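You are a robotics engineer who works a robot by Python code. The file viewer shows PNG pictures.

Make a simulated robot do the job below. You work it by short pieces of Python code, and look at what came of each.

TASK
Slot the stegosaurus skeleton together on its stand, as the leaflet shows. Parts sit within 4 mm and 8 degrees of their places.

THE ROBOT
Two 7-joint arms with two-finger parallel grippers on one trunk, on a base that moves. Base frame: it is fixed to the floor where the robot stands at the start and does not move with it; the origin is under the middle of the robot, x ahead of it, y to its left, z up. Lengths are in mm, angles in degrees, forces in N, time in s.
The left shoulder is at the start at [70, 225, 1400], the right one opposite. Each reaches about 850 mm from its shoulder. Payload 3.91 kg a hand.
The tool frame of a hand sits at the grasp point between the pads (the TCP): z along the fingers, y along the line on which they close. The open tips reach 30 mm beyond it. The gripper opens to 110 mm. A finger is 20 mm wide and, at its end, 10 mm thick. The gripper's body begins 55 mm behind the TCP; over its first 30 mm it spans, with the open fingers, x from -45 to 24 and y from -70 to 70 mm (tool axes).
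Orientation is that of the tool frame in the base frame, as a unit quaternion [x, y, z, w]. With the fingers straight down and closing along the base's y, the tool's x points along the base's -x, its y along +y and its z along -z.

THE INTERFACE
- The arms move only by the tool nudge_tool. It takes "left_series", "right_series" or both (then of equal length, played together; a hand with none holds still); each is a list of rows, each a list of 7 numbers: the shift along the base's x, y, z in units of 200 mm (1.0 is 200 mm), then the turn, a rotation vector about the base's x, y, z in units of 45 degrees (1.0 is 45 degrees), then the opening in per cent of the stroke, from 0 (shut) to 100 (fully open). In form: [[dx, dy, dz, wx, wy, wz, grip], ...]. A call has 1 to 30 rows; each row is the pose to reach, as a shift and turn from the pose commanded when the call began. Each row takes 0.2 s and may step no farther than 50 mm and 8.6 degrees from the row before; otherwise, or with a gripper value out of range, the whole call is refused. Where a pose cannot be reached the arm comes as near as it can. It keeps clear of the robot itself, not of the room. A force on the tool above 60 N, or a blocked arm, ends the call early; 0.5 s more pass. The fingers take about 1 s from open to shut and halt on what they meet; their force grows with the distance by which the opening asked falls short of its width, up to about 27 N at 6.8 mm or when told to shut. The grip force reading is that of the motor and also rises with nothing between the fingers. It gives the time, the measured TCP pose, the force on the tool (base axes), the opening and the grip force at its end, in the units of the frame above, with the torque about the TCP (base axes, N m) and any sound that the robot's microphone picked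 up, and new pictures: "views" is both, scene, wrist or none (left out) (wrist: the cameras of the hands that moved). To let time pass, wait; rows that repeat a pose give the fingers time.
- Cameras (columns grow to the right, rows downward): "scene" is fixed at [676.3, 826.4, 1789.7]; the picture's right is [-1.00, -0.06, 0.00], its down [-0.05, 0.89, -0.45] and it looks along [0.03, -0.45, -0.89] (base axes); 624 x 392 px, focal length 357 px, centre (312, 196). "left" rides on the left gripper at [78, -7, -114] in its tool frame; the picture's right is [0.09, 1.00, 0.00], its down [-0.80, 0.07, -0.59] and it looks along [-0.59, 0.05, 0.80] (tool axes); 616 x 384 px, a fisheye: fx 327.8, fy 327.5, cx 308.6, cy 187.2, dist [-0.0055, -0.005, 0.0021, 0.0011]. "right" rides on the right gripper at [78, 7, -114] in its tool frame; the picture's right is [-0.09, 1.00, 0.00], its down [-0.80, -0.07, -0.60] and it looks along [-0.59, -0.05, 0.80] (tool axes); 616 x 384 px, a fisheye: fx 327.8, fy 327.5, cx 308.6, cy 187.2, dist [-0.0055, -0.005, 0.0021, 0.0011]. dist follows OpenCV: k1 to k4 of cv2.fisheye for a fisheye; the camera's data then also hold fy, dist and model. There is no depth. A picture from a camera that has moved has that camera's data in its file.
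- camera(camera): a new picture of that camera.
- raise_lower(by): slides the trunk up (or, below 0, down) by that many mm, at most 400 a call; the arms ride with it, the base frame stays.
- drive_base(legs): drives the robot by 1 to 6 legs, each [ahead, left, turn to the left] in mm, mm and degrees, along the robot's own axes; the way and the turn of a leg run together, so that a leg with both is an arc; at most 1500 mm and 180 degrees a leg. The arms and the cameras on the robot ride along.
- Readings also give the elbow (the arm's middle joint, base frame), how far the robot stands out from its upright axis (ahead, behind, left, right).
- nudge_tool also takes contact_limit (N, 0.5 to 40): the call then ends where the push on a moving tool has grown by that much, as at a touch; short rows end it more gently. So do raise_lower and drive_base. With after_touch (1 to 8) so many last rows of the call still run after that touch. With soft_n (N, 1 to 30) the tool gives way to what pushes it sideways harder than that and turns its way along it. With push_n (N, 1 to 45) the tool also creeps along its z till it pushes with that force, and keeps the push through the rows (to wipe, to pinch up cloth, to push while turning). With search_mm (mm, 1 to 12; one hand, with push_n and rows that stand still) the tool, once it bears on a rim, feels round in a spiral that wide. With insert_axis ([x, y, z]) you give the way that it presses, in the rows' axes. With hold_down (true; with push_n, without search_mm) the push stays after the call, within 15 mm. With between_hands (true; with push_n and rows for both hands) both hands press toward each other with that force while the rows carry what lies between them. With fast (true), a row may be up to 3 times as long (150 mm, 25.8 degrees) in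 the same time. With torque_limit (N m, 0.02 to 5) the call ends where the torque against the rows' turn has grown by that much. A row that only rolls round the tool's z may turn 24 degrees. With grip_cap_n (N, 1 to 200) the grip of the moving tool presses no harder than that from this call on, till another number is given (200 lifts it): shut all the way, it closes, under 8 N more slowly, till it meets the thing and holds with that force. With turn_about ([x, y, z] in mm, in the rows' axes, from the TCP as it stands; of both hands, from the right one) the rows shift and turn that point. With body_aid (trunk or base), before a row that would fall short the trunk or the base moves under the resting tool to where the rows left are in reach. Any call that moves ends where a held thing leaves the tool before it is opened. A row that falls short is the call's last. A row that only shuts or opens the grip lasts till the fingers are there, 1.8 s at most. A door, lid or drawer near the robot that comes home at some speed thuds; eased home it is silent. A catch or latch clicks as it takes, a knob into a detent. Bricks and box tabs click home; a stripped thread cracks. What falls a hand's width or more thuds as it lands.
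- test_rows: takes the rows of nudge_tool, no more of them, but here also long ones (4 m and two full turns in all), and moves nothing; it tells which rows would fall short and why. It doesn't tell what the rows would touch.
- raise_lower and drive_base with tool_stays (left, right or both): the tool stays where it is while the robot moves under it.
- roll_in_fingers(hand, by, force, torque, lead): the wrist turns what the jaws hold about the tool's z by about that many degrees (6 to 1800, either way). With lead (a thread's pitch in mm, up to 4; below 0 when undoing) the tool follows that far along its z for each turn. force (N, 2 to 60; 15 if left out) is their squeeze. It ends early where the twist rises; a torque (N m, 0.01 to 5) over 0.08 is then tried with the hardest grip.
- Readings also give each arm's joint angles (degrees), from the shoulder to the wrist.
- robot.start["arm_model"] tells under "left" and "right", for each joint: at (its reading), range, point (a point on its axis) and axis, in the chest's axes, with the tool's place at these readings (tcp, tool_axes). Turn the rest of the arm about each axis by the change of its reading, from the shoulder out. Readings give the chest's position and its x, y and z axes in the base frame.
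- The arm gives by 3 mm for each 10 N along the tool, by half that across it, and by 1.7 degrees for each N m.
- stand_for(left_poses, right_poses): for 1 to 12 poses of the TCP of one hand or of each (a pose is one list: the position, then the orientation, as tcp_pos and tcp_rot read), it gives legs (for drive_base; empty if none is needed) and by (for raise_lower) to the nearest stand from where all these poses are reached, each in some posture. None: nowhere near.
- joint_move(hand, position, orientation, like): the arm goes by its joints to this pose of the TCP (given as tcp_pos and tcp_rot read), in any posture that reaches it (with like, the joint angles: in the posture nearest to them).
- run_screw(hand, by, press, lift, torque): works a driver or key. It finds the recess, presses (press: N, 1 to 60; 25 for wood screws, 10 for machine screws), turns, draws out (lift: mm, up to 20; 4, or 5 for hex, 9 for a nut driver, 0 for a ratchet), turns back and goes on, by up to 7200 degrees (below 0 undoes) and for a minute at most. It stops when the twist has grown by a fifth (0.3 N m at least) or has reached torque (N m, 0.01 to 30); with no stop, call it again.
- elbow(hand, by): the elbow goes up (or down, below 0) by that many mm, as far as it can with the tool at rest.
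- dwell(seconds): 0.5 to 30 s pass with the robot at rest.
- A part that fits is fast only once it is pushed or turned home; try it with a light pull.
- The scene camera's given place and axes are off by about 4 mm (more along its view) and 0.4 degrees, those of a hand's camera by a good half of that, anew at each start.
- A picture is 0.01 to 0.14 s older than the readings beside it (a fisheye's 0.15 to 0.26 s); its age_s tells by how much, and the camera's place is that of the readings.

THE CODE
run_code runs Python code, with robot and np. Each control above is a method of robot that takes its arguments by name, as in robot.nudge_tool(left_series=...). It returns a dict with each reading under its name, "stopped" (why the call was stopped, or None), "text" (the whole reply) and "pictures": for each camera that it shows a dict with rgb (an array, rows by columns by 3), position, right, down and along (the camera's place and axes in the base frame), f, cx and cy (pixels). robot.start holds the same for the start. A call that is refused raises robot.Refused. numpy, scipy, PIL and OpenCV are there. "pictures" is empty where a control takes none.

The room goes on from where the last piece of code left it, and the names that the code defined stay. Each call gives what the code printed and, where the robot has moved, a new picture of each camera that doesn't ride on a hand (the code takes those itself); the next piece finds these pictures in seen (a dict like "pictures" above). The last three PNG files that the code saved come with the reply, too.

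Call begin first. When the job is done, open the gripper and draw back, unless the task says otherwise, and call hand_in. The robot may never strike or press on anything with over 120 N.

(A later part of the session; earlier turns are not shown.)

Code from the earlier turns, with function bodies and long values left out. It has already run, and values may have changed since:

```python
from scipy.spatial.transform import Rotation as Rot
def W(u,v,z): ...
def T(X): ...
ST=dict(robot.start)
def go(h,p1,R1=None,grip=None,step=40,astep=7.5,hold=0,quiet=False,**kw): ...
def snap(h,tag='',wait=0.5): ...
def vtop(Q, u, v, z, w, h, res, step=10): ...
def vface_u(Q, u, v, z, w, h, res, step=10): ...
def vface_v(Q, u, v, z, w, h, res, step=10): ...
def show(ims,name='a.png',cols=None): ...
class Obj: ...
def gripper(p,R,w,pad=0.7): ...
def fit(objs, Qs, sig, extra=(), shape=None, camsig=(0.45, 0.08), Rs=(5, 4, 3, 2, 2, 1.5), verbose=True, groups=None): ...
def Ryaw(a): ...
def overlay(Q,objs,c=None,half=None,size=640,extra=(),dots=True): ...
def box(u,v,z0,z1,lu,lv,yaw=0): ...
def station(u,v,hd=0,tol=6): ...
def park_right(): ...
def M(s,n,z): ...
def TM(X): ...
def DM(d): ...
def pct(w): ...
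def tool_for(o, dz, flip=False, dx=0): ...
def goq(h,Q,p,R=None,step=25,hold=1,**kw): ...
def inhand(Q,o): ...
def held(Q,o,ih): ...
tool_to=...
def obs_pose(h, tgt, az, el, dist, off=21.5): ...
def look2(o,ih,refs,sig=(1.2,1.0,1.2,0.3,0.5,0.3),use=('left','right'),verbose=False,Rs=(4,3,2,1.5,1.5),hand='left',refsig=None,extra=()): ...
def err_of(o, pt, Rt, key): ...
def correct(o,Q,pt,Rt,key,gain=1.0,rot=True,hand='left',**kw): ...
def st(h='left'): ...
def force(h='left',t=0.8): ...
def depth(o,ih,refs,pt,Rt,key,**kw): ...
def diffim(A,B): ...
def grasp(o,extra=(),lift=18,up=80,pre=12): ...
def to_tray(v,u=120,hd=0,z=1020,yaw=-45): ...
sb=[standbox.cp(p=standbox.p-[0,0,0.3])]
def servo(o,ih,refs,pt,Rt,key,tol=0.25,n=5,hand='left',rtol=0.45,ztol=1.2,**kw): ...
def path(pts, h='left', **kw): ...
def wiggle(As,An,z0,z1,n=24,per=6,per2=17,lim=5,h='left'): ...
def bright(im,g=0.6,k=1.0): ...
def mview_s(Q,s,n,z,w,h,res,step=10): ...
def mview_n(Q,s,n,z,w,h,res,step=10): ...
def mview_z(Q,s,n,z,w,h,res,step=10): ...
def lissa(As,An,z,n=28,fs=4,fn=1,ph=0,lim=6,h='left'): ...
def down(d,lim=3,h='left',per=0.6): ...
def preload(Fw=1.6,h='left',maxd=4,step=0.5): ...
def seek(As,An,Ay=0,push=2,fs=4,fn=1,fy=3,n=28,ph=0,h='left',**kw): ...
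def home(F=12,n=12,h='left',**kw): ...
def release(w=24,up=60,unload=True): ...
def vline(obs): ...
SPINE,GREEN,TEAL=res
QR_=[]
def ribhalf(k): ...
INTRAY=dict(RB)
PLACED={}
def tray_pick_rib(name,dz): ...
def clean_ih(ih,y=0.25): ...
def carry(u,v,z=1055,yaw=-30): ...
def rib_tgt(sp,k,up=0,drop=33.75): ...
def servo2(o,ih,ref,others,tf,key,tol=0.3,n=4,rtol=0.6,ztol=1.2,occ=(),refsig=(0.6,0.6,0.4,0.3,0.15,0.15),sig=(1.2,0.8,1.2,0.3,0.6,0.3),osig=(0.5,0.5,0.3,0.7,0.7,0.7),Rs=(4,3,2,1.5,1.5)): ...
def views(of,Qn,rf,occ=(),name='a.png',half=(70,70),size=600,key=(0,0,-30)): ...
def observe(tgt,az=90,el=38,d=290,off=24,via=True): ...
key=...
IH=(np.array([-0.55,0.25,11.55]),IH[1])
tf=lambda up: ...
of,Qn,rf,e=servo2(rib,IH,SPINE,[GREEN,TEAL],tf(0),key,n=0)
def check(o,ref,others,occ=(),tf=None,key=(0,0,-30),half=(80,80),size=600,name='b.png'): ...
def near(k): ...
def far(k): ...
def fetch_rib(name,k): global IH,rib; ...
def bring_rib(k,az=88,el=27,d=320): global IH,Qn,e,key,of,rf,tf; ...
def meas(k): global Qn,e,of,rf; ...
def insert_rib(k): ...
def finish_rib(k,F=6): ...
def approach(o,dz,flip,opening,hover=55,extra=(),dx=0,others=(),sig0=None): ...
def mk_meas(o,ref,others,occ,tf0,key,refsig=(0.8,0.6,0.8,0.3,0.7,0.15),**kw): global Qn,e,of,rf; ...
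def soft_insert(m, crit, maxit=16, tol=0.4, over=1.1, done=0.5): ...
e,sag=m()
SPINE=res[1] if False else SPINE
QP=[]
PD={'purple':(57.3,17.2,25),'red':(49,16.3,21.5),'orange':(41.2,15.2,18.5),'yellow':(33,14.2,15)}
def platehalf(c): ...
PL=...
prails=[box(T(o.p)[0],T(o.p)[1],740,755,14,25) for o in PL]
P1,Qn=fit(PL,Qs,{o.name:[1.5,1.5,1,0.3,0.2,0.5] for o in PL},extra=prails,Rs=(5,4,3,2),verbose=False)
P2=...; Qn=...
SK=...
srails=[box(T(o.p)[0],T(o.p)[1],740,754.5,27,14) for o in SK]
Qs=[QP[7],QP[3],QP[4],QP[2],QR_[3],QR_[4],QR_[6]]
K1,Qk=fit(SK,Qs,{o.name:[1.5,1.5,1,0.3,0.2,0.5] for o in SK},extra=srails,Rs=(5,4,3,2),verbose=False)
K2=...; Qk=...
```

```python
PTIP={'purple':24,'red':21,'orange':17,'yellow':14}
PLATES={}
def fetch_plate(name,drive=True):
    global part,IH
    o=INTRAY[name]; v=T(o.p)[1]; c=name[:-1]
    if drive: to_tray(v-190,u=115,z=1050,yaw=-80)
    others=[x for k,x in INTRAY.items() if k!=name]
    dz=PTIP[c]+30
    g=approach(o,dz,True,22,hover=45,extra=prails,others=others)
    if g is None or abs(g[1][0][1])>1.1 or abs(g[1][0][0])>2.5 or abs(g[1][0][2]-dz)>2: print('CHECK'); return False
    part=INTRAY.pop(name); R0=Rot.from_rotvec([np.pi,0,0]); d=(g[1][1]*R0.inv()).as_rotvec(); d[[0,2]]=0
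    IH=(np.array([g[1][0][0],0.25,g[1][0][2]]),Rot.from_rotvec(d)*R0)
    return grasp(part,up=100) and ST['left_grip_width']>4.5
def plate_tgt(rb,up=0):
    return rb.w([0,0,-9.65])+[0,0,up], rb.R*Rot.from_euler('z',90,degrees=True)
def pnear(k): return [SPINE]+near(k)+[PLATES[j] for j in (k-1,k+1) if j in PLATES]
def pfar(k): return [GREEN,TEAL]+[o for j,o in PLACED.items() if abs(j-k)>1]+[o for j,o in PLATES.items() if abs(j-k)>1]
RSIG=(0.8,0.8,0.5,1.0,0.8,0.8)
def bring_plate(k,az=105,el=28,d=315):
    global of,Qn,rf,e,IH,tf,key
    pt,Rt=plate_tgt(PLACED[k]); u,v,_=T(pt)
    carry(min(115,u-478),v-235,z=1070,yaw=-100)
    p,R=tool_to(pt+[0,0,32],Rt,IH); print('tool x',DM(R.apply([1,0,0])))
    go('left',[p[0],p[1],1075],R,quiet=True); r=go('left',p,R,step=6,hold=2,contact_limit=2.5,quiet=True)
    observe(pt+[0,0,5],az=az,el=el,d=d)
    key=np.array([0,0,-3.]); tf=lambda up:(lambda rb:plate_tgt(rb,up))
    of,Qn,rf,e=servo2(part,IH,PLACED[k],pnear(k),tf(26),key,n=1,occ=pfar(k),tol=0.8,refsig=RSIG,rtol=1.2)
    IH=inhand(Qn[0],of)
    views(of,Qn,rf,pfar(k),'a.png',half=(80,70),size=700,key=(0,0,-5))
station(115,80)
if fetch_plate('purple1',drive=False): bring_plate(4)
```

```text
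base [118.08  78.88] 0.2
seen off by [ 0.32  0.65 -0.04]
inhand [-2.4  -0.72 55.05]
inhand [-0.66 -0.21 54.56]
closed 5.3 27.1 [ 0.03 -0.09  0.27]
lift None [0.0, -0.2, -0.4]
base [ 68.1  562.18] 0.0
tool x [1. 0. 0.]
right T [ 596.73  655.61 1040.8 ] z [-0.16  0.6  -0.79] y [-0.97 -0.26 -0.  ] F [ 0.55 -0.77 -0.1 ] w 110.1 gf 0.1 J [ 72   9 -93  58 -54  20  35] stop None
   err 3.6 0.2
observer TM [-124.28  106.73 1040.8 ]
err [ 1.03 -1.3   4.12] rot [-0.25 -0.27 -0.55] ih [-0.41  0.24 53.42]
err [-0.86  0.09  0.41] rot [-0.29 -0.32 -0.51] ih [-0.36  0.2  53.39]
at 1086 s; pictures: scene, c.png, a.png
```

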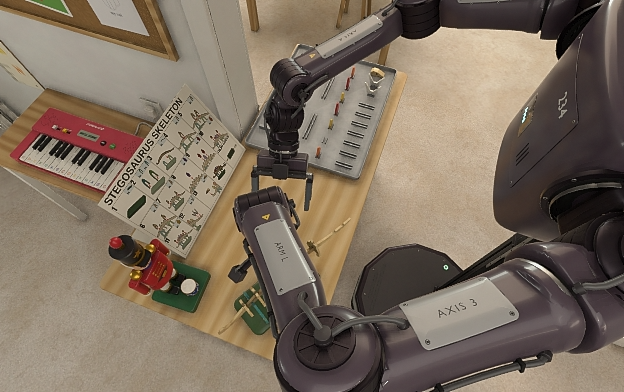

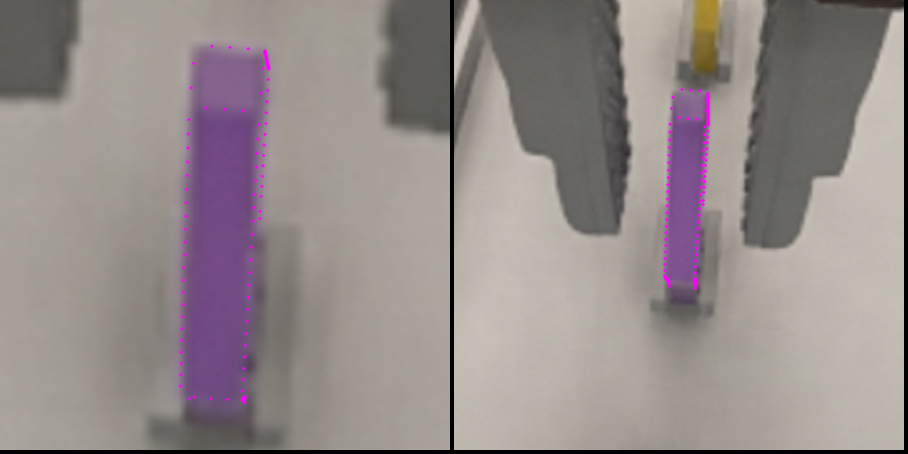

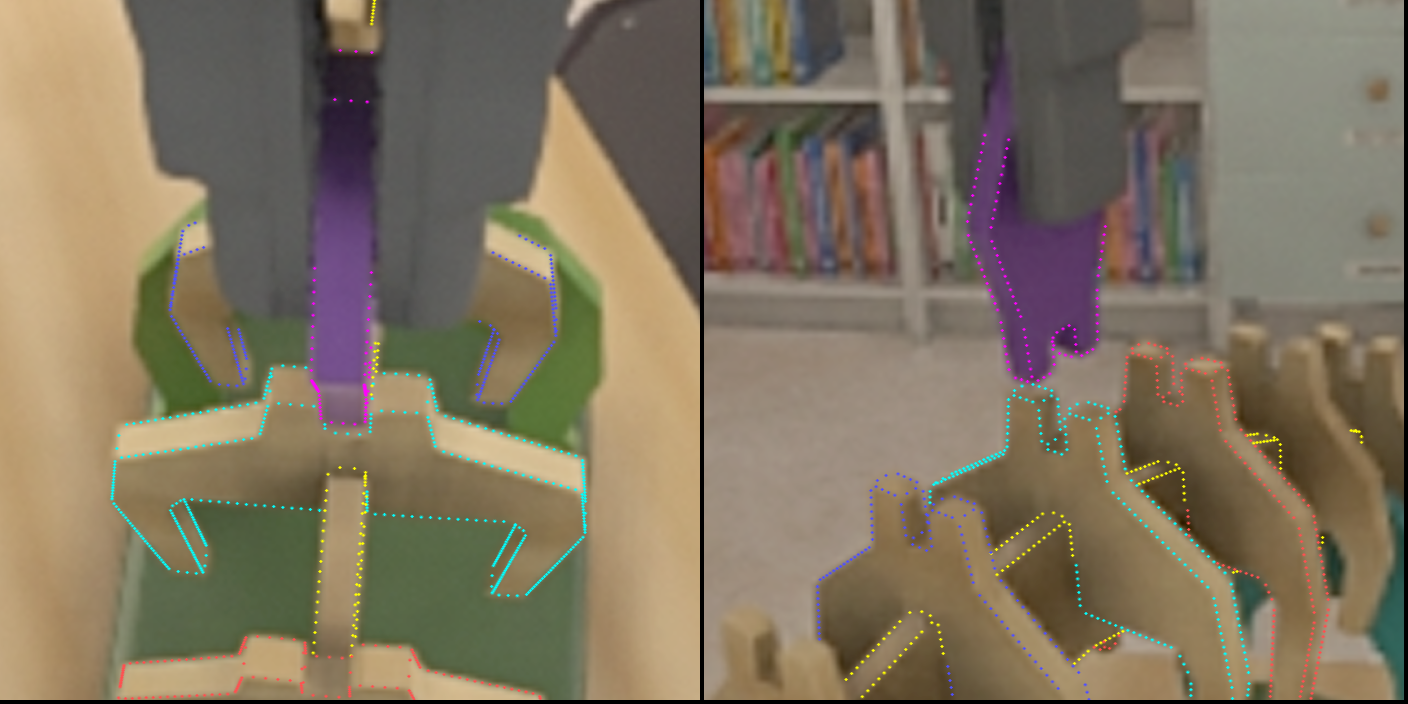

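```python
CP_=[(17.1,'sn'),(9.6,'n'),(7.5,'s')]
def put_plate(k):
    global of,Qn,rf,e
    of,Qn,rf,e=servo2(part,IH,PLACED[k],pnear(k),tf(20.3),key,n=4,occ=pfar(k),tol=0.35,refsig=RSIG,rtol=1.0)
    m=mk_meas(part,PLACED[k],pnear(k),pfar(k),tf(0),key,refsig=RSIG)
    okk=soft_insert(m,CP_); print(okk)
    if okk:
        release(w=16,up=55)
        Q1=snap('left'); Q2=snap('right',wait=0); Q2['occ']=gripper(Q1['pt'],Q1['Rt'],Q1['grip'])
        oth=pnear(k); sg={x.name:[0.5,0.5,0.3,0.7,0.7,0.7] for x in oth}; sg['spine']=[0.6,0.6,0.4,0.3,0.2,0.15]; sg[PLACED[k].name]=list(RSIG); sg[of.name]=[1,1,1,2,2,2]
        res,Qn=fit([of,PLACED[k]]+oth,[Q1,Q2],sg,extra=pfar(k)+sb,camsig=(0.7,0.12),verbose=False)
        print('final',*err_of(res[0],*plate_tgt(res[1]),np.zeros(3)),'rib',*err_of(res[1],*rib_tgt(res[2],k),np.array([0,0,-33.])))
        PLATES[k]=res[0]; views(res[0],Qn,res[1:],pfar(k),'b.png',half=(80,70),size=600,key=(0,0,10))
    else: views(of,Qn,rf,pfar(k),'b.png',half=(80,70),size=700,key=(0,0,-5))
    return okk
put_plate(4)
```

```text
err [-0.68  0.65  7.13] rot [-0.28 -0.03 -0.6 ] ih [-0.27  0.16 53.67]
err [-2.06  0.23  0.28] rot [-0.34 -0.39 -0.59] ih [-0.34  0.31 53.18]
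err [0.89 0.2  0.49] rot [-0.36  0.01 -0.56] ih [-0.05  0.17 53.37]
err [0.88 0.22 0.45] rot [-0.35  0.   -0.59] ih [-0.05  0.17 53.39]
err [-0.79 -0.39  0.39] rot [-0.31 -0.04 -0.55] ih [-0.14  0.18 53.47]
err [-0.65 -0.37 20.58] rot [-0.4  -0.06 -0.55] ih [-0.23  0.2  53.66]
      ref moved [ 0.07  0.18 -0.  ] pitch 0.2 F [ 0.05  0.33 -0.28]
err [-0.56 -0.35 18.58] rot [-0.28 -0.13 -0.52] ih [-0.11  0.13 53.37]
      ref moved [-0.05  0.06  0.04] pitch 0.16 F [ 0.17 -0.03  0.03]
err [-0.71 -0.04 15.54] rot [-0.25 -0.2  -0.59] ih [-0.05  0.18 53.01]
      ref moved [-0.01  0.16 -0.03] pitch 0.11 F [-0.23  0.01  0.11]
err [-0.11  0.18 11.54] rot [-0.34 -0.06 -0.61] ih [-0.15  0.31 53.33]
      ref moved [ 0.05 -0.22 -0.09] pitch 0.02 F [-0.16  0.05  0.07]
err [-1.12  0.22  8.9 ] rot [-0.24 -0.46 -0.58] ih [-0.45  0.22 53.23]
      ref moved [ 0.1  -0.27  0.02] pitch 0.12 F [-0.03  0.21 -0.01]
   slide
err [-0.15 -0.09  8.37] rot [-0.24 -0.17 -0.58] ih [-0.21  0.24 53.29]
      ref moved [-0.02 -0.2  -0.01] pitch 0.04 F [ 0.22 -0.32  0.13]
err [ 0.2  -0.1   6.16] rot [-0.27  0.55 -0.62] ih [-0.07  0.19 53.24]
      ref moved [ 0.09  0.03 -0.03] pitch 0.17 F [ 0.26 -0.09 -0.18]
err [-0.15 -0.24  0.17] rot [ 0.29 -1.95 -0.55] ih [-0.08  0.18 53.24]
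      ref moved [-0.73 -0.17  0.05] pitch -0.43 F [-0.13 -0.21 -0.39]
True
  TM [-19.    -0.27 983.9 ] F [-0.15 -0.16 -0.02] Tq [ 0.03 -0.01  0.02] w 15.9 stop None 
final [ 0.   -0.36  0.13] [ 0.32  0.18 -0.96] rib [ 0.33 -0.02  0.03] [-0.07 -0.12 -0.15]
at 1119 s; pictures: scene, b.png
```

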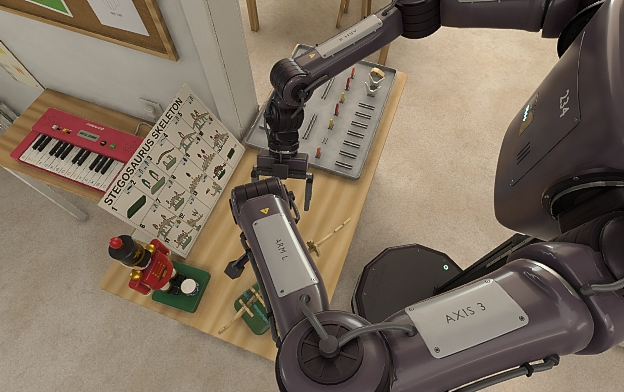

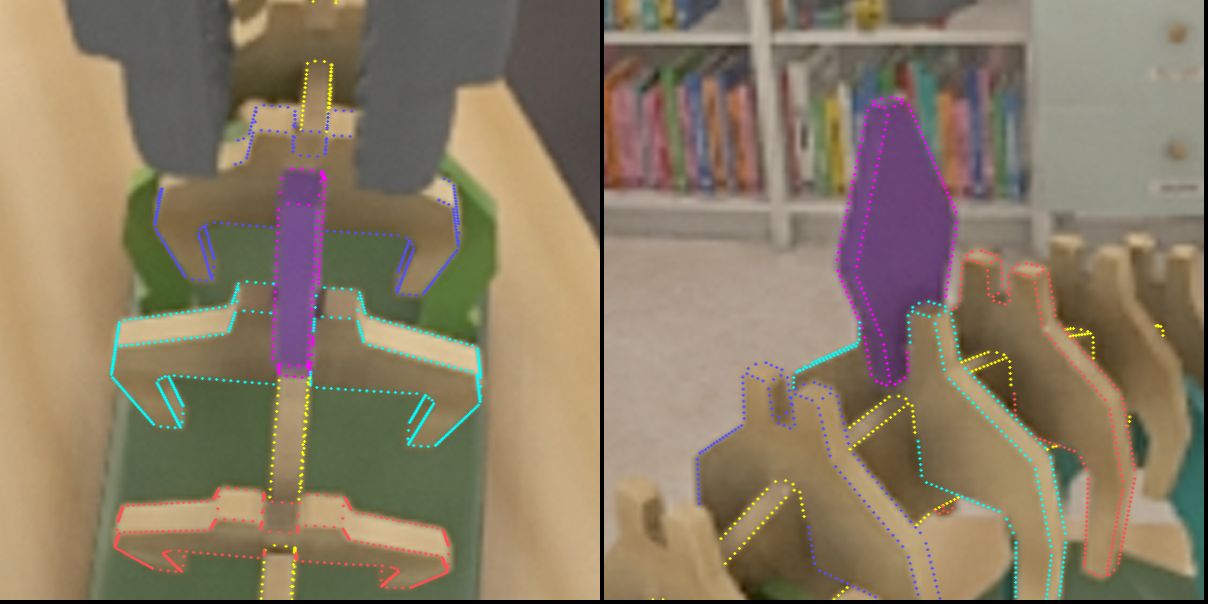

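```python
if fetch_plate('red3'):
    bring_plate(3,az=112)
    if np.abs(e[:2]).max()<2.5: put_plate(3)
```

```text
base [116.59 -53.87] -0.2
left T [617.19 139.66 886.6 ] z [-0. -0. -1.] y [ 1.    0.01 -0.  ] F [ 0.25 -0.13 -0.9 ] w 22.0 gf 0.1 J [  72   26 -119   67  -50   -2   45] stop None
   err 3.5 0.1
left T [618.7  137.51 852.6 ] z [ 0. -0. -1.] y [1.   0.01 0.  ] F [ 0.6   0.08 -0.5 ] w 22.0 gf 0.0 J [  67   21 -119   58  -47    0   43] stop None
   err 3.4 0.1
seen off by [ 0.36  0.48 -0.03]
inhand [-1.12  0.49 49.96]
closed 5.1 27.5 [ 0.26 -0.12  0.06]
lift None [0.2, 0.2, -0.2]
left T [ 627.18   94.8  1066.9 ] z [ 0.01  0.   -1.  ] y [ 0.99 -0.17  0.01] F [ 0.44 -0.07 -0.7 ] w 5.1 gf 27.1 J [  91   30 -111   88  -70    1   48] stop None
   err 3.1 0.6
base [ 87.69 596.46] 0.0
tool x [1.   0.   0.01]
left T [ 570.87  831.79 1005.6 ] z [ 0.01  0.01 -1.  ] y [ 0.89 -0.46  0.  ] F [-0.45 -0.24 -0.7 ] w 5.1 gf 26.3 J [  87   43 -117   91  -61   -4   21] stop None
   err 3.4 0.3
observer TM [ -71.63  113.16 1036.9 ]
err [2.17 1.14 5.18] rot [-0.3   0.38 -0.06] ih [-1.51  0.22 50.01]
err [-1.22  1.3   0.87] rot [-0.32  0.62 -0.27] ih [-1.18  0.15 49.65]
err [-1.06  1.12  6.51] rot [-0.27  0.77 -0.39] ih [-1.11  0.09 49.73]
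err [0.28 1.18 0.52] rot [-0.31  0.88 -0.18] ih [-1.34  0.16 50.38]
err [-2.03 -0.55  1.04] rot [-0.45  0.49 -0.23] ih [-1.35  0.27 49.89]
err [-0.32  0.64 -0.13] rot [-0.41  0.71 -0.23] ih [-1.34  0.18 50.24]
err [ 0.24 -0.85  0.83] rot [-0.29  0.71 -0.2 ] ih [-1.26  0.19 50.01]
err [ 0.23 -0.9  21.12] rot [-0.31  0.62 -0.25] ih [-1.29  0.16 50.06]
      ref moved [0.01 0.07 0.14] pitch 0.12 F [-0.34  0.51 -0.41]
err [ 0.54 -0.15 17.  ] rot [-0.3   0.75 -0.12] ih [-1.12  0.29 49.77]
      ref moved [0.09 0.34 0.08] pitch 0.08 F [-0.03 -0.5   0.  ]
err [-0.51 -0.31 16.93] rot [-0.29  0.77 -0.16] ih [-1.24  0.24 49.72]
      ref moved [0.08 0.18 0.06] pitch 0.05 F [-0.03 -0.18 -0.45]
   slide
err [ 0.34 -0.82 16.19] rot [-0.28  0.82 -0.23] ih [-1.1   0.24 49.74]
      ref moved [0.03 0.08 0.13] pitch 0.03 F [ 0.49 -0.02 -0.19]
err [ 0.38 -0.88 10.99] rot [-0.18  1.95 -0.26] ih [-1.37  0.23 49.89]
      ref moved [0.56 0.15 0.14] pitch 0.03 F [-0.22  0.37 -0.11]
err [-0.18 -0.1   9.95] rot [-0.17  0.57 -0.16] ih [-1.38  0.21 49.58]
      ref moved [0.08 0.07 0.17] pitch 0.05 F [ 0.17  0.2  -0.03]
   slide
err [-0.09  0.42  7.02] rot [-0.77  0.27 -0.27] ih [-1.06  0.18 49.73]
      ref moved [0.06 0.21 0.2 ] pitch 0.55 F [-0.08 -0.09  0.04]
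err [0.33 0.4  7.06] rot [-0.59  1.25 -0.3 ] ih [-1.21  0.14 49.92]
      ref moved [0.39 0.12 0.14] pitch 0.46 F [0.06 0.23 0.04]
   slide
err [ 0.37 -0.19  6.48] rot [ 0.02  1.16 -0.08] ih [-1.13  0.23 49.83]
      ref moved [0.32 0.09 0.13] pitch -0.14 F [-0.18 -0.09 -0.42]
err [ 0.26 -0.15  1.23] rot [-0.25  1.81 -0.24] ih [-1.17  0.16 49.81]
      ref moved [0.63 0.26 0.13] pitch 0.14 F [-0.08 -0.11  0.09]
err [0.18 0.32 0.31] rot [-0.43  0.77 -0.18] ih [-1.17  0.2  49.78]
      ref moved [0.26 0.32 0.13] pitch 0.29 F [ 0.19  0.12 -0.06]
True
  TM [ 20.81   1.14 973.5 ] F [ 0.23  0.09 -0.01] Tq [-0.    0.01  0.  ] w 16.5 stop None 
final [ 0.48 -0.57  0.29] [ 0.73  0.51 -0.23] rib [ 0.22  0.19 -0.05] [-0.12 -0.18 -0.02]
at 1206 s; pictures: scene, c.png, a.png, b.png
```

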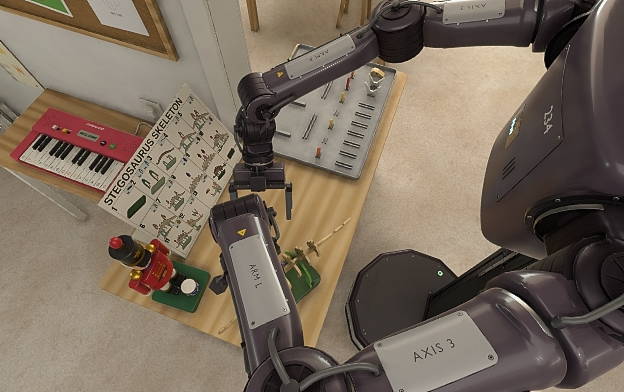

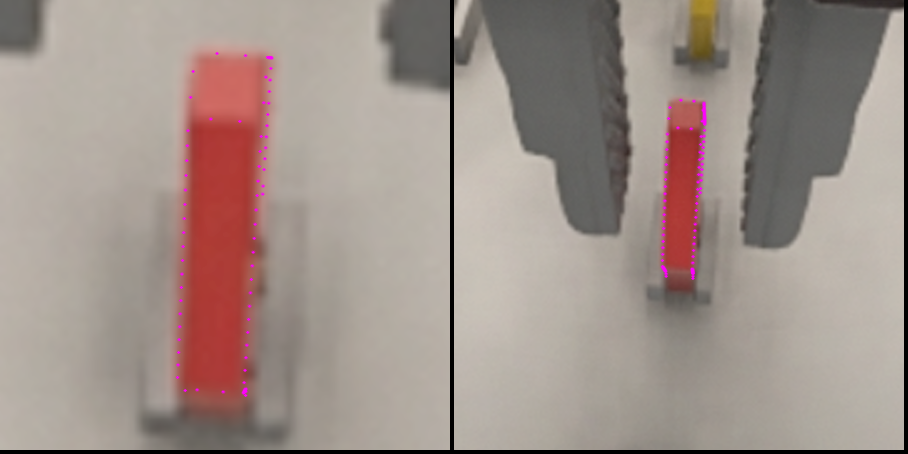

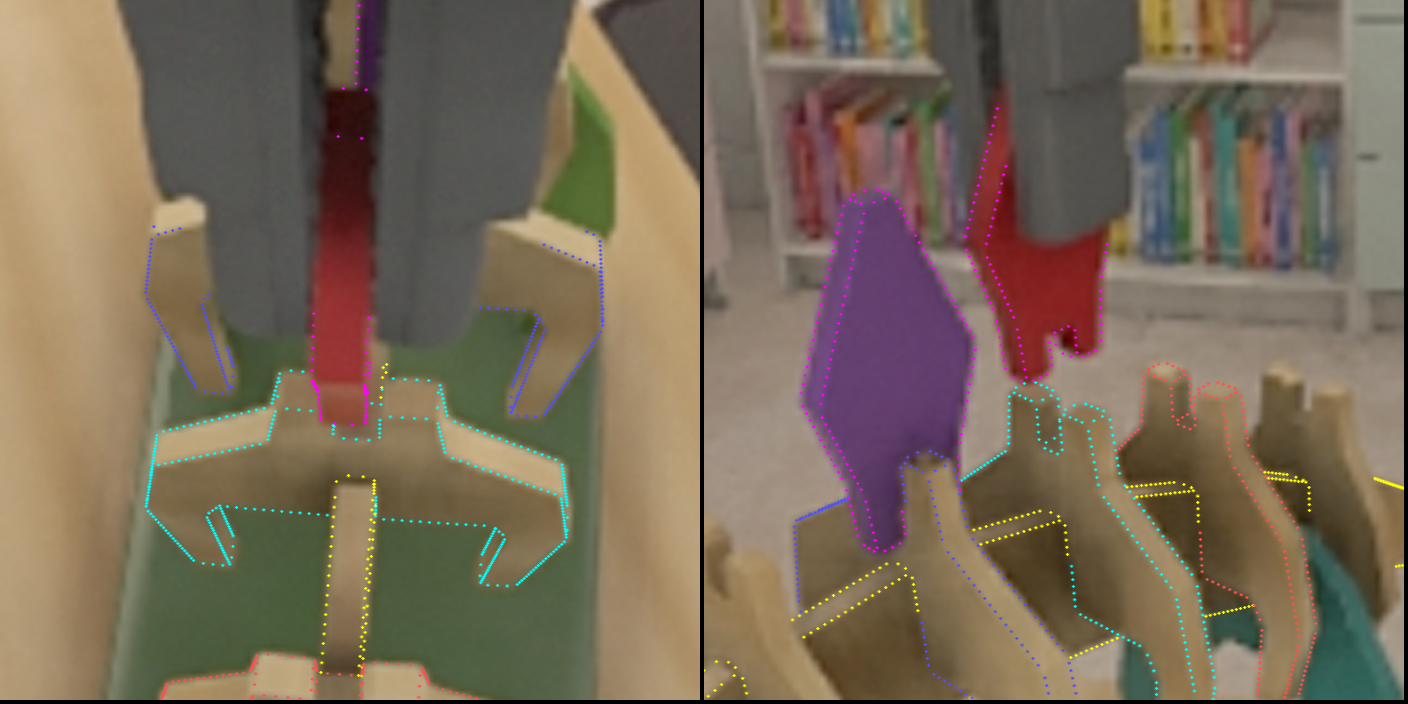

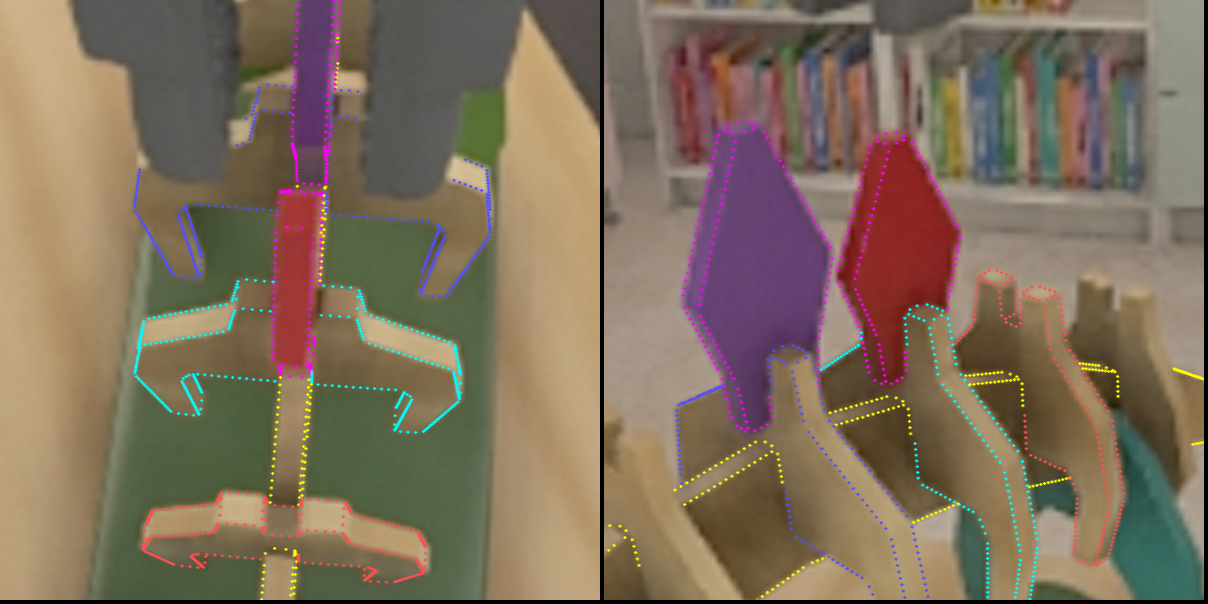

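```python
if fetch_plate('red5'):
    bring_plate(5,az=105)
    if np.abs(e[:2]).max()<2.5: put_plate(5)
```

```text
base [ 114.52 -179.36] -0.1
left T [619.05   8.58 891.4 ] z [ 0.01 -0.   -1.  ] y [1.   0.01 0.01] F [0.54 0.27 0.  ] w 22.3 gf 0.1 J [  71   26 -116   66  -52   -3   44] stop None
   err 3.6 0.5
seen off by [0.08 0.35 0.  ]
inhand [ 1.7  -0.51 49.27]
inhand [ 1.12 -0.53 49.58]
inhand [ 0.09 -0.28 50.84]
closed 5.4 27.0 [-0.15  0.35 -0.17]
lift None [0.6, 0.2, -0.3]
left T [ 623.82  -31.62 1066.8 ] z [ 0. -0. -1.] y [ 0.99 -0.17  0.  ] F [-0.08 -0.76 -0.7 ] w 5.4 gf 27.4 J [  90   31 -108   88  -72    0   46] stop None
   err 3.7 0.3
base [ 53.83 534.7 ] 0.9
tool x [ 1. -0. -0.]
observer TM [-160.75  102.86 1038.  ]
err [ 2.68 -0.67  6.78] rot [-0.92 -0.31 -0.01] ih [-0.05  0.14 50.23]
err [-1.02 -0.18 -0.34] rot [-0.81 -0.08  0.05] ih [ 0.14  0.11 50.03]
err [-0.96 -0.24  5.5 ] rot [-0.88 -0.36  0.15] ih [ 0.09  0.14 49.86]
err [-0.41  1.19  1.27] rot [-0.85 -0.23  0.06] ih [ 0.36 -0.   49.8 ]
err [-0.11 -0.66  0.37] rot [-1.04 -0.36  0.1 ] ih [ 0.28  0.18 49.81]
err [-0.66 -0.7   1.28] rot [ 0.18 -0.06  0.09] ih [ 0.21  0.13 50.17]
err [-0.09  0.56 -0.51] rot [ 0.1  -0.14  0.14] ih [ 0.21  0.12 50.03]
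err [-0.18  0.56 19.81] rot [ 0.06 -0.12  0.14] ih [ 0.23  0.12 50.01]
      ref moved [ 0.11  0.55 -0.  ] pitch 0.22 F [-0.01  0.37 -0.01]
err [-0.21 -0.03 19.76] rot [ 0.12 -0.05  0.05] ih [ 0.24  0.15 50.1 ]
      ref moved [ 0.08  0.53 -0.06] pitch 0.14 F [ 0.27  0.3  -0.21]
err [-0.43  0.07 17.66] rot [0.2  0.16 0.1 ] ih [ 0.31  0.15 50.07]
      ref moved [ 0.17  0.45 -0.09] pitch 0.07 F [-0.2  -0.28  0.28]
err [ 0.49 -0.38 16.56] rot [0.19 0.1  0.02] ih [ 0.28  0.19 50.01]
      ref moved [ 0.16  0.58 -0.03] pitch 0.06 F [-0.06  0.45  0.66]
   slide
err [-0.03  0.6  16.07] rot [ 0.26  0.07 -0.05] ih [ 0.5   0.1  49.64]
      ref moved [ 0.41  0.4  -0.02] pitch 0.09 F [-0.14  0.18 -0.18]
err [-0.68 -0.06 11.65] rot [ 0.63  0.22 -0.05] ih [ 0.21  0.23 50.21]
      ref moved [0.39 0.23 0.02] pitch -0.36 F [-0.06 -0.19 -0.11]
err [-0.3  0.5  7.6] rot [-0.37 -0.4   0.16] ih [-0.03  0.2  50.1 ]
      ref moved [ 0.46  0.49 -0.  ] pitch 0.7 F [-0.08 -0.    0.03]
err [-0.3   0.46  7.61] rot [-0.18 -0.27  0.17] ih [ 0.03  0.21 49.99]
      ref moved [0.42 0.48 0.02] pitch 0.46 F [ 0.06  0.21 -0.03]
   slide
err [-0.25  0.21  5.58] rot [ 0.35 -0.06  0.11] ih [ 0.19  0.23 49.72]
      ref moved [ 0.49  0.36 -0.08] pitch -0.06 F [-0.26  0.05 -0.07]
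err [-0.2   0.37  2.38] rot [-0.15 -0.48  0.08] ih [ 0.12  0.23 49.91]
      ref moved [ 0.39  0.48 -0.03] pitch 0.36 F [ 0.06  0.19 -0.12]
err [-0.3   0.28  0.23] rot [-0.02 -0.45  0.08] ih [ 0.28  0.15 49.6 ]
      ref moved [ 0.23  0.44 -0.15] pitch 0.33 F [0.25 0.21 0.58]
True
  TM [-57.12   1.3  979.1 ] F [0.01 0.1  0.27] Tq [-0.01  0.01 -0.02] w 16.2 stop None 
final [-0.21 -0.19  0.28] [-0.04 -0.13  0.07] rib [ 0.08  0.07 -0.17] [0.13 0.3  0.09]
at 1291 s; pictures: scene, c.png, a.png, b.png
```

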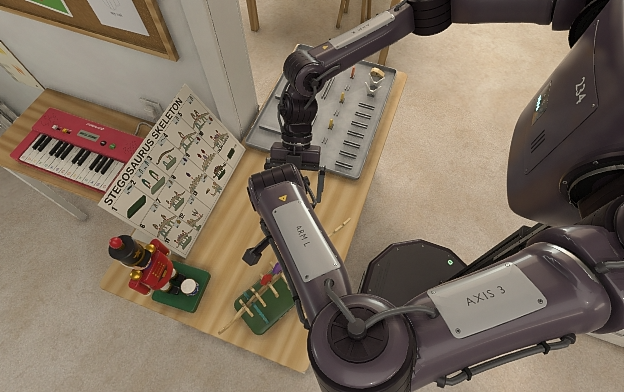

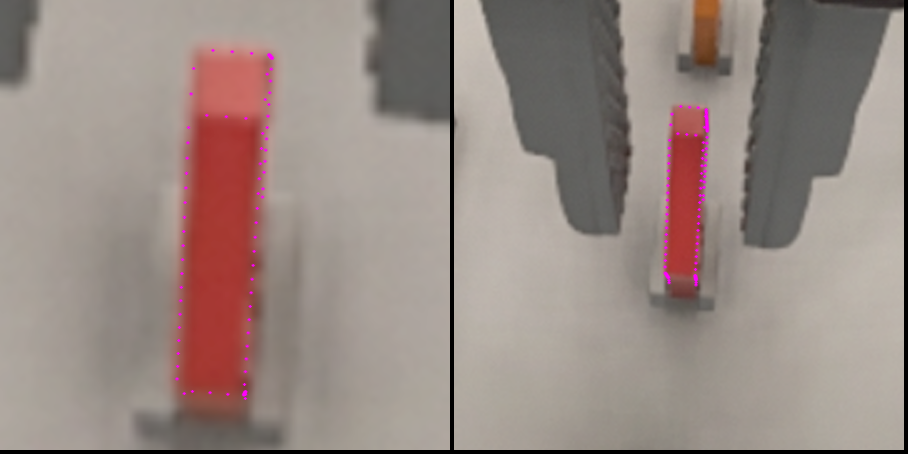

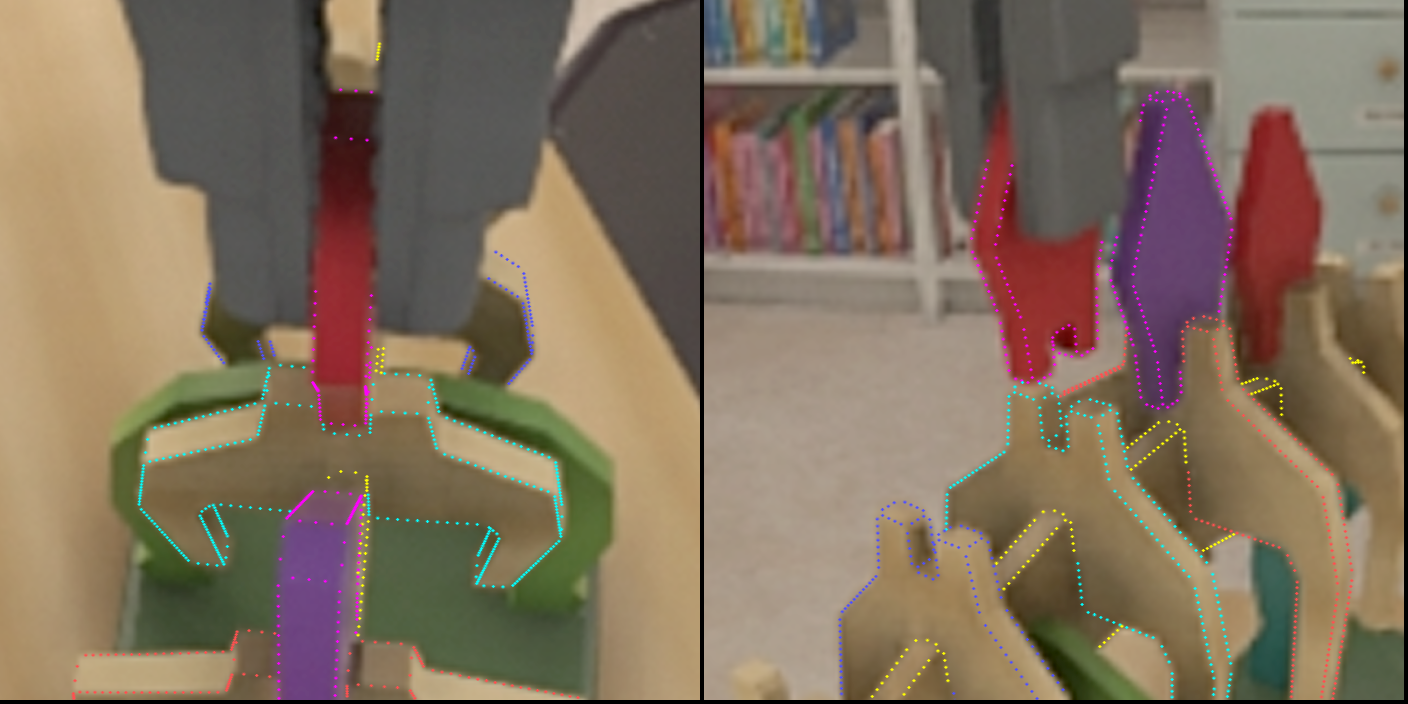

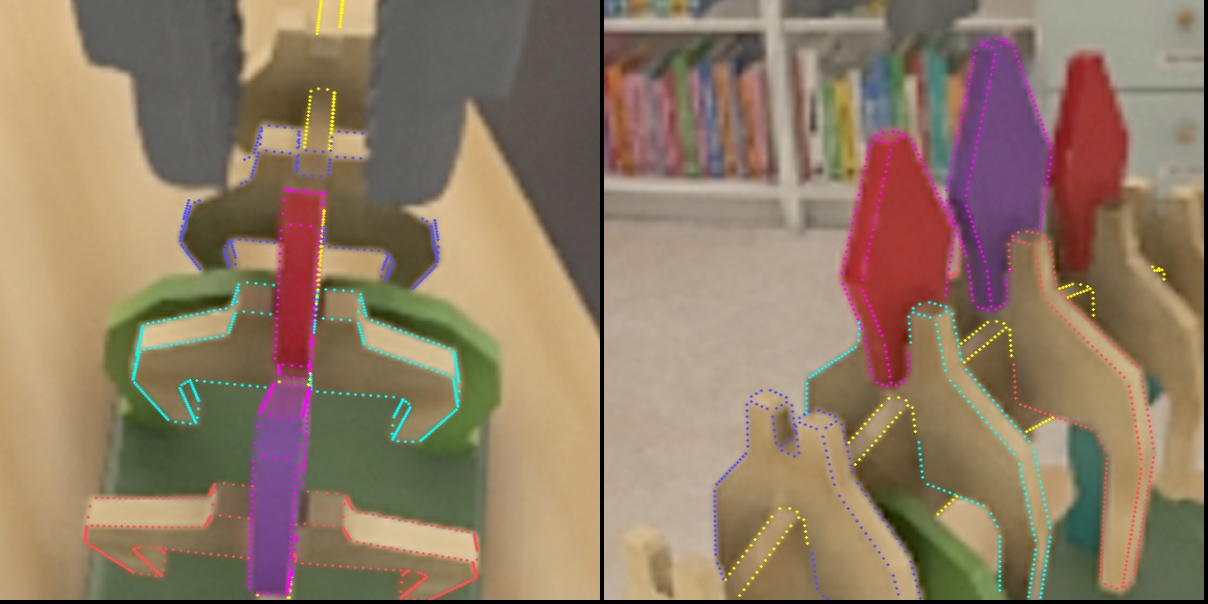

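```python
if fetch_plate('orange0'):
    bring_plate(2,az=110)
    if np.abs(e[:2]).max()<2.5: put_plate(2)
```

```text
right T [ 539.65  268.21 1060.8 ] z [ 0.64  0.01 -0.77] y [-0.01  1.    0.  ] F [0.48 0.15 0.1 ] w 110.1 gf 0.1 J [ 36  74 -68 120 -24 -44 101] stop None
   err 4.4 0.2
base [116.78 143.94] 0.3
left T [613.83 337.4  884.2 ] z [ 0. -0. -1.] y [1.   0.01 0.  ] F [ 0.04 -1.14  0.3 ] w 22.1 gf 0.1 J [  70   26 -116   67  -51   -4   44] stop None
   err 3.2 0.2
left T [619.85 334.56 846.8 ] z [ 0. -0. -1.] y [1.   0.01 0.  ] F [0.41 0.02 0.  ] w 22.1 gf 0.1 J [  65   21 -116   56  -48   -2   41] stop None
   err 3.9 0.2
seen off by [ 0.02 -0.57  0.04]
inhand [ 0.23  0.56 45.67]
inhand [ 1.26  0.56 45.93]
inhand [-0.87  1.11 47.27]
inhand [-0.14  0.13 45.51]
closed 4.8 27.1 [0.19 0.48 0.32]
lift None [-0.4, -0.2, 0.0]
left T [ 627.54  293.39 1072.8 ] z [-0.  0. -1.] y [ 0.98 -0.17 -0.  ] F [0.76 0.24 0.1 ] w 4.8 gf 26.8 J [  90   31 -107   87  -73    0   46] stop None
   err 4.5 0.2
base [107.56 625.17] 0.0
tool x [ 1. -0.  0.]
right T [ 640.43  726.83 1022.8 ] z [-0.21  0.58 -0.79] y [-0.94 -0.34  0.  ] F [ 0.33  0.63 -0.1 ] w 110.1 gf 0.1 J [ 70   0 -92  41 -60  25  21] stop None
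   err 3.8 0.2
observer TM [ -40.94  112.75 1022.8 ]
err [ 0.3  -2.26  5.25] rot [-0.01  0.51 -0.44] ih [-0.74  0.19 45.68]
err [-1.37  0.15  0.51] rot [-0.04  0.56 -0.46] ih [-0.74  0.14 45.7 ]
err [-1.28 -0.01  6.12] rot [ 0.08  0.56 -0.38] ih [-0.79  0.09 45.75]
err [ 0.95 -0.65  1.93] rot [ 0.15  0.42 -0.5 ] ih [-0.86  0.13 45.71]
err [-0.06  0.27  0.67] rot [ 0.12  0.44 -0.39] ih [-0.96  0.17 45.75]
err [-0.04  0.29 21.12] rot [ 0.1   0.54 -0.42] ih [-0.93  0.15 45.54]
      ref moved [0.14 0.01 0.21] pitch -0.29 F [ 0.15 -0.08  0.08]
err [-0.26  1.05 17.3 ] rot [-0.05  0.3  -0.41] ih [-0.86  0.18 45.62]
      ref moved [-0.04  0.07  0.22] pitch -0.12 F [0.13 0.21 0.09]
err [-0.31  0.36 15.  ] rot [ 0.12  0.53 -0.38] ih [-0.81  0.13 45.7 ]
      ref moved [0.06 0.15 0.19] pitch -0.29 F [-0.2  -0.31 -0.25]
err [-0.66  0.2  13.09] rot [ 0.03  0.34 -0.39] ih [-0.99  0.16 45.76]
      ref moved [0.03 0.15 0.34] pitch -0.24 F [-0.    0.16 -0.52]
err [-0.4   0.36 10.53] rot [ 0.16 -0.44 -0.5 ] ih [-0.63  0.01 45.28]
      ref moved [-0.13  0.02  0.3 ] pitch -0.23 F [ 0.05  0.18 -0.12]
err [-0.99 -0.01  8.25] rot [-0.07  0.51 -0.29] ih [-0.72  0.09 45.56]
      ref moved [0.5  0.32 0.23] pitch -0.18 F [ 0.39 -0.2  -0.1 ]
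err [-0.06  0.27  5.13] rot [-0.33 -0.03 -0.21] ih [-0.54  0.06 45.67]
      ref moved [0.02 0.38 0.3 ] pitch 0.08 F [ 0.23 -0.02  0.18]
err [-0.27  0.54  1.9 ] rot [-0.76 -0.74 -0.23] ih [-0.41  0.02 45.35]
      ref moved [-0.05  0.46  0.27] pitch 0.61 F [-0.05  0.11  0.09]
err [-0.11 -0.13  0.32] rot [ 0.42  0.27 -0.26] ih [-0.72  0.07 45.68]
      ref moved [0.22 0.05 0.28] pitch -0.67 F [-0.03 -0.18  0.45]
True
  TM [ 57.73  -1.07 959.2 ] F [-0.12 -0.08  0.03] Tq [ 0.02  0.01 -0.02] w 15.7 stop None 
final [ 0.07 -0.01  0.52] [ 0.41  0.78 -0.6 ] rib [ 0.2  -0.09 -0.32] [-0.07 -0.08  0.19]
at 1365 s; pictures: scene, c.png, a.png, b.png
```

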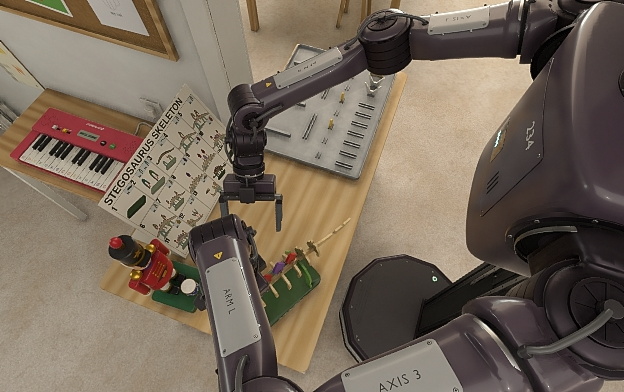

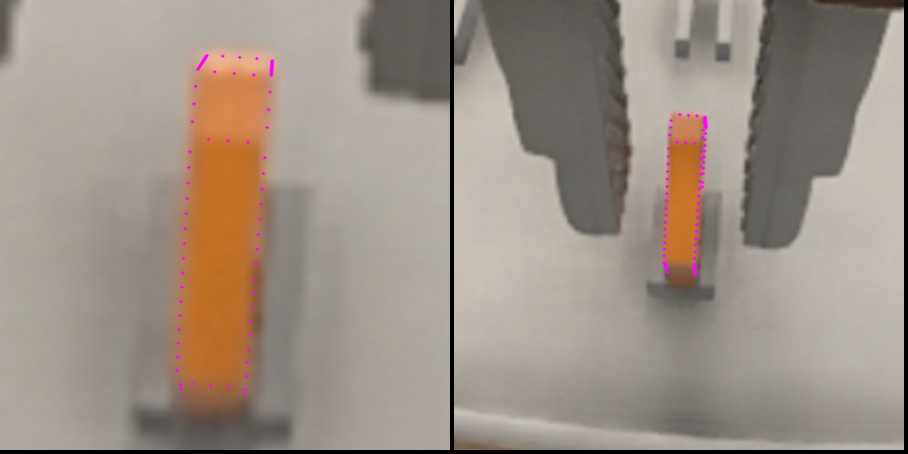

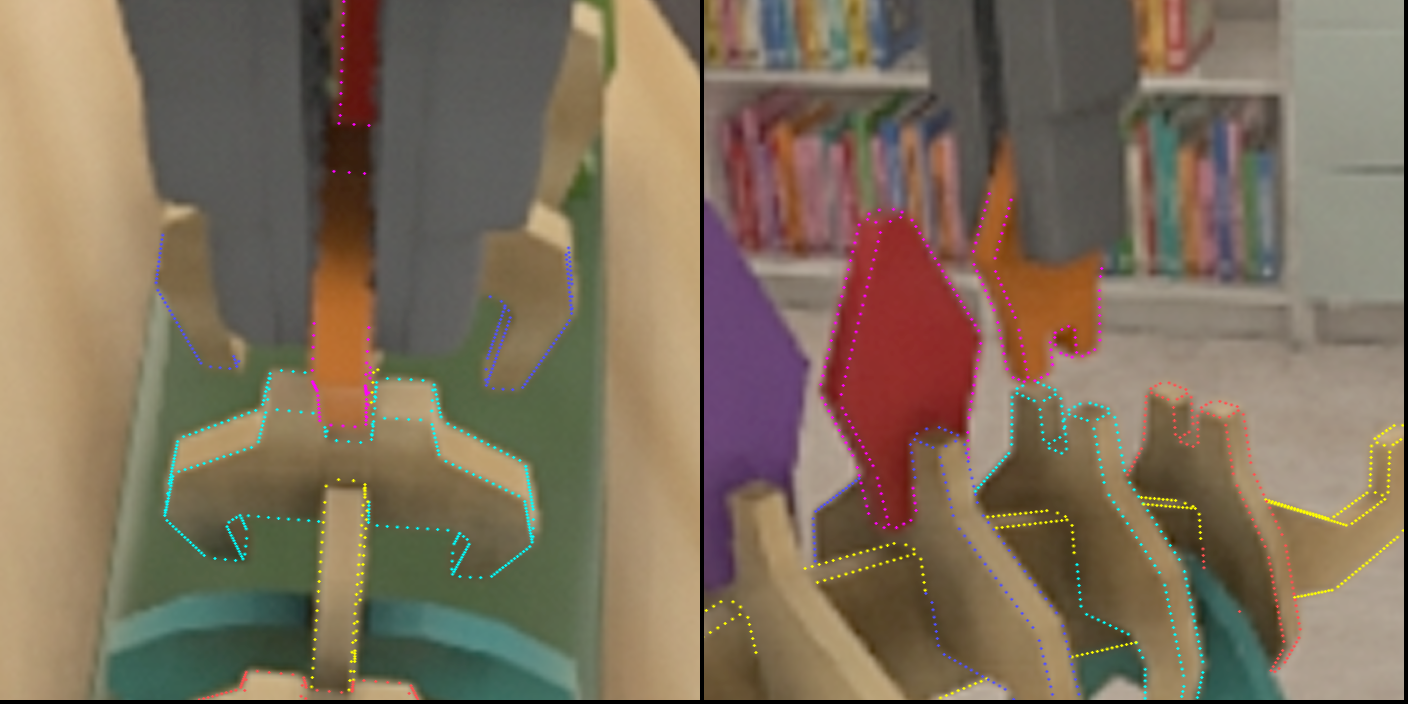

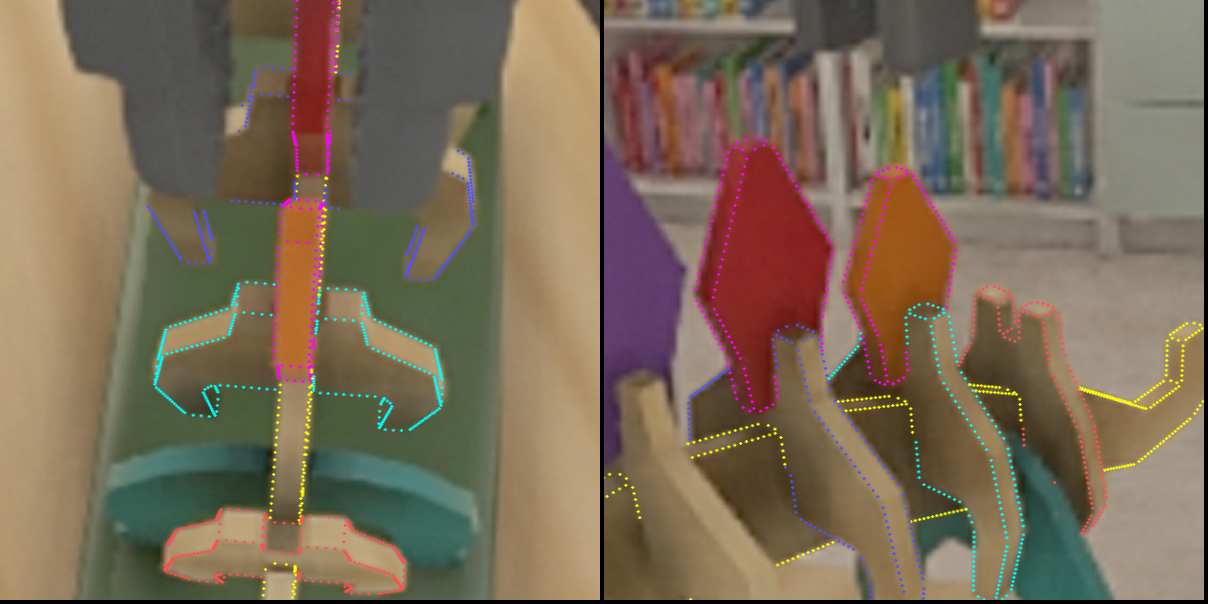

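```python
if fetch_plate('orange6'):
    bring_plate(6,az=105)
    if np.abs(e[:2]).max()<2.5: put_plate(6)
```

```text
right T [ 590.61  357.82 1058.8 ] z [ 0.64  0.   -0.76] y [-0.  1. -0.] F [-0.24  0.76 -0.4 ] w 110.1 gf 0.0 J [ 36  74 -68 120 -24 -44 101] stop None
   err 4.3 0.2
left T [ 586.34  865.2  1050.5 ] z [ 0.01  0.01 -1.  ] y [ 0.89 -0.46  0.01] F [-0.3   0.95 -0.4 ] w 15.7 gf 0.2 J [  90   46 -111   96  -68   -3   22] stop None
   err 3.3 0.0
left T [ 615.86  826.22 1052.6 ] z [-0.  0. -1.] y [ 0.98  0.18 -0.  ] F [-0.35  0.1   0.  ] w 15.7 gf 0.1 J [  85   38 -104   87  -73   -3   59] stop None
   err 3.3 0.2
base [ 114.45 -250.08] 0.2
left T [621.02 -62.97 883.2 ] z [-0.01 -0.   -1.  ] y [ 1.    0.01 -0.01] F [ 0.06 -0.19 -1.  ] w 22.2 gf 0.0 J [  68   25 -112   63  -54   -4   41] stop None
   err 3.6 0.4
seen off by [-0.55  0.22  0.1 ]
inhand [-0.9   1.47 46.18]
inhand [ 0.02  0.79 46.54]
closed 5.0 27.2 [ 0.32 -0.13  0.23]
lift None [-0.4, -0.6, -0.6]
left T [ 621.13  -97.29 1072.2 ] z [-0.01  0.   -1.  ] y [ 0.98 -0.18 -0.01] F [ 0.34 -0.42 -0.9 ] w 5.0 gf 26.7 J [  87   32 -104   87  -75   -2   45] stop None
   err 3.7 0.4
base [ 35.55 499.89] -0.2
tool x [ 1. -0. -0.]
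right T [ 558.84  588.3  1031.3 ] z [-0.16  0.59 -0.79] y [-0.97 -0.26  0.  ] F [0.19 0.06 0.2 ] w 110.1 gf 0.1 J [ 67   8 -85  54 -60  14  28] stop None
   err 3.5 0.2
observer TM [-201.48  104.06 1031.3 ]
err [ 0.22 -2.33  5.71] rot [ 0.07  0.17 -0.24] ih [-0.7   0.01 46.64]
err [-1.36  0.02  0.92] rot [ 0.01  0.03 -0.17] ih [-0.6   0.04 46.39]
err [-1.41 -0.09  6.6 ] rot [ 0.07 -0.04 -0.24] ih [-0.68  0.03 46.5 ]
err [-1.4   0.06  1.8 ] rot [-0.08  0.07 -0.12] ih [-1.12  0.2  46.97]
err [0.7  0.59 0.17] rot [ 0.1  -0.01 -0.17] ih [-0.76  0.06 46.37]
err [0.79 0.02 0.07] rot [ 0.03  0.16 -0.24] ih [-0.85  0.14 46.78]
err [-0.05  0.24  0.07] rot [-0.03  0.01 -0.15] ih [-0.82  0.19 46.55]
err [-0.02  0.26 20.34] rot [-0.07  0.06 -0.17] ih [-0.78  0.2  46.5 ]
      ref moved [-0.08  0.39  0.08] pitch 0.02 F [-0.15  0.49 -0.2 ]
err [-0.4  -0.47 18.02] rot [ 0.19 -0.12 -0.28] ih [-0.84  0.03 46.36]
      ref moved [0.01 0.23 0.01] pitch -0.07 F [ 0.05 -0.54  0.14]
err [ 0.26 -0.17 16.85] rot [ 0.    0.03 -0.23] ih [-0.67  0.1  46.46]
      ref moved [-0.12  0.32 -0.  ] pitch -0.0 F [-0.03 -0.35 -0.28]
   slide
err [-0.4   0.79 15.57] rot [ 0.03 -0.08 -0.15] ih [-0.74  0.09 46.34]
      ref moved [-0.06  0.12 -0.  ] pitch 0.05 F [-0.42  0.12 -0.01]
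err [-0.08 -0.27 11.7 ] rot [-0.    0.19 -0.25] ih [-0.64  0.08 46.36]
      ref moved [-0.03  0.21  0.03] pitch 0.02 F [ 0.2  -0.15  0.19]
err [ 0.1  -0.18  7.67] rot [ 0.38 -0.08 -0.16] ih [-0.83  0.12 46.47]
      ref moved [-0.11  0.09 -0.  ] pitch -0.37 F [-0.16  0.1   0.51]
err [-0.27 -0.5   7.21] rot [ 0.92 -0.19 -0.23] ih [-0.94  0.11 46.61]
      ref moved [-0.12 -0.28  0.02] pitch -0.95 F [0.01 0.04 0.2 ]
   slide
err [0.1  0.54 6.47] rot [-0.33  0.31 -0.2 ] ih [-0.65  0.1  46.27]
      ref moved [ 0.13  0.22 -0.02] pitch 0.38 F [0.04 0.3  0.19]
err [ 0.07 -0.35  1.4 ] rot [ 0.44  0.8  -0.26] ih [-0.92  0.13 46.65]
      ref moved [ 0.15 -0.05  0.05] pitch -0.43 F [-0.47 -0.1  -0.01]
err [-0.23  0.49  0.14] rot [-0.46  0.32 -0.15] ih [-0.92  0.15 46.16]
      ref moved [ 0.21  0.35 -0.01] pitch 0.5 F [-0.13 -0.21  1.04]
True
  TM [-93.1    0.33 964.7 ] F [ 0.26 -0.34  0.14] Tq [-0.03 -0.    0.02] w 15.9 stop None 
final [-0.45  0.38  0.45] [-0.38  0.25 -0.52] rib [0.16 0.21 0.04] [ 0.07 -0.44  0.09]
at 1453 s; pictures: scene, c.png, a.png, b.png
```

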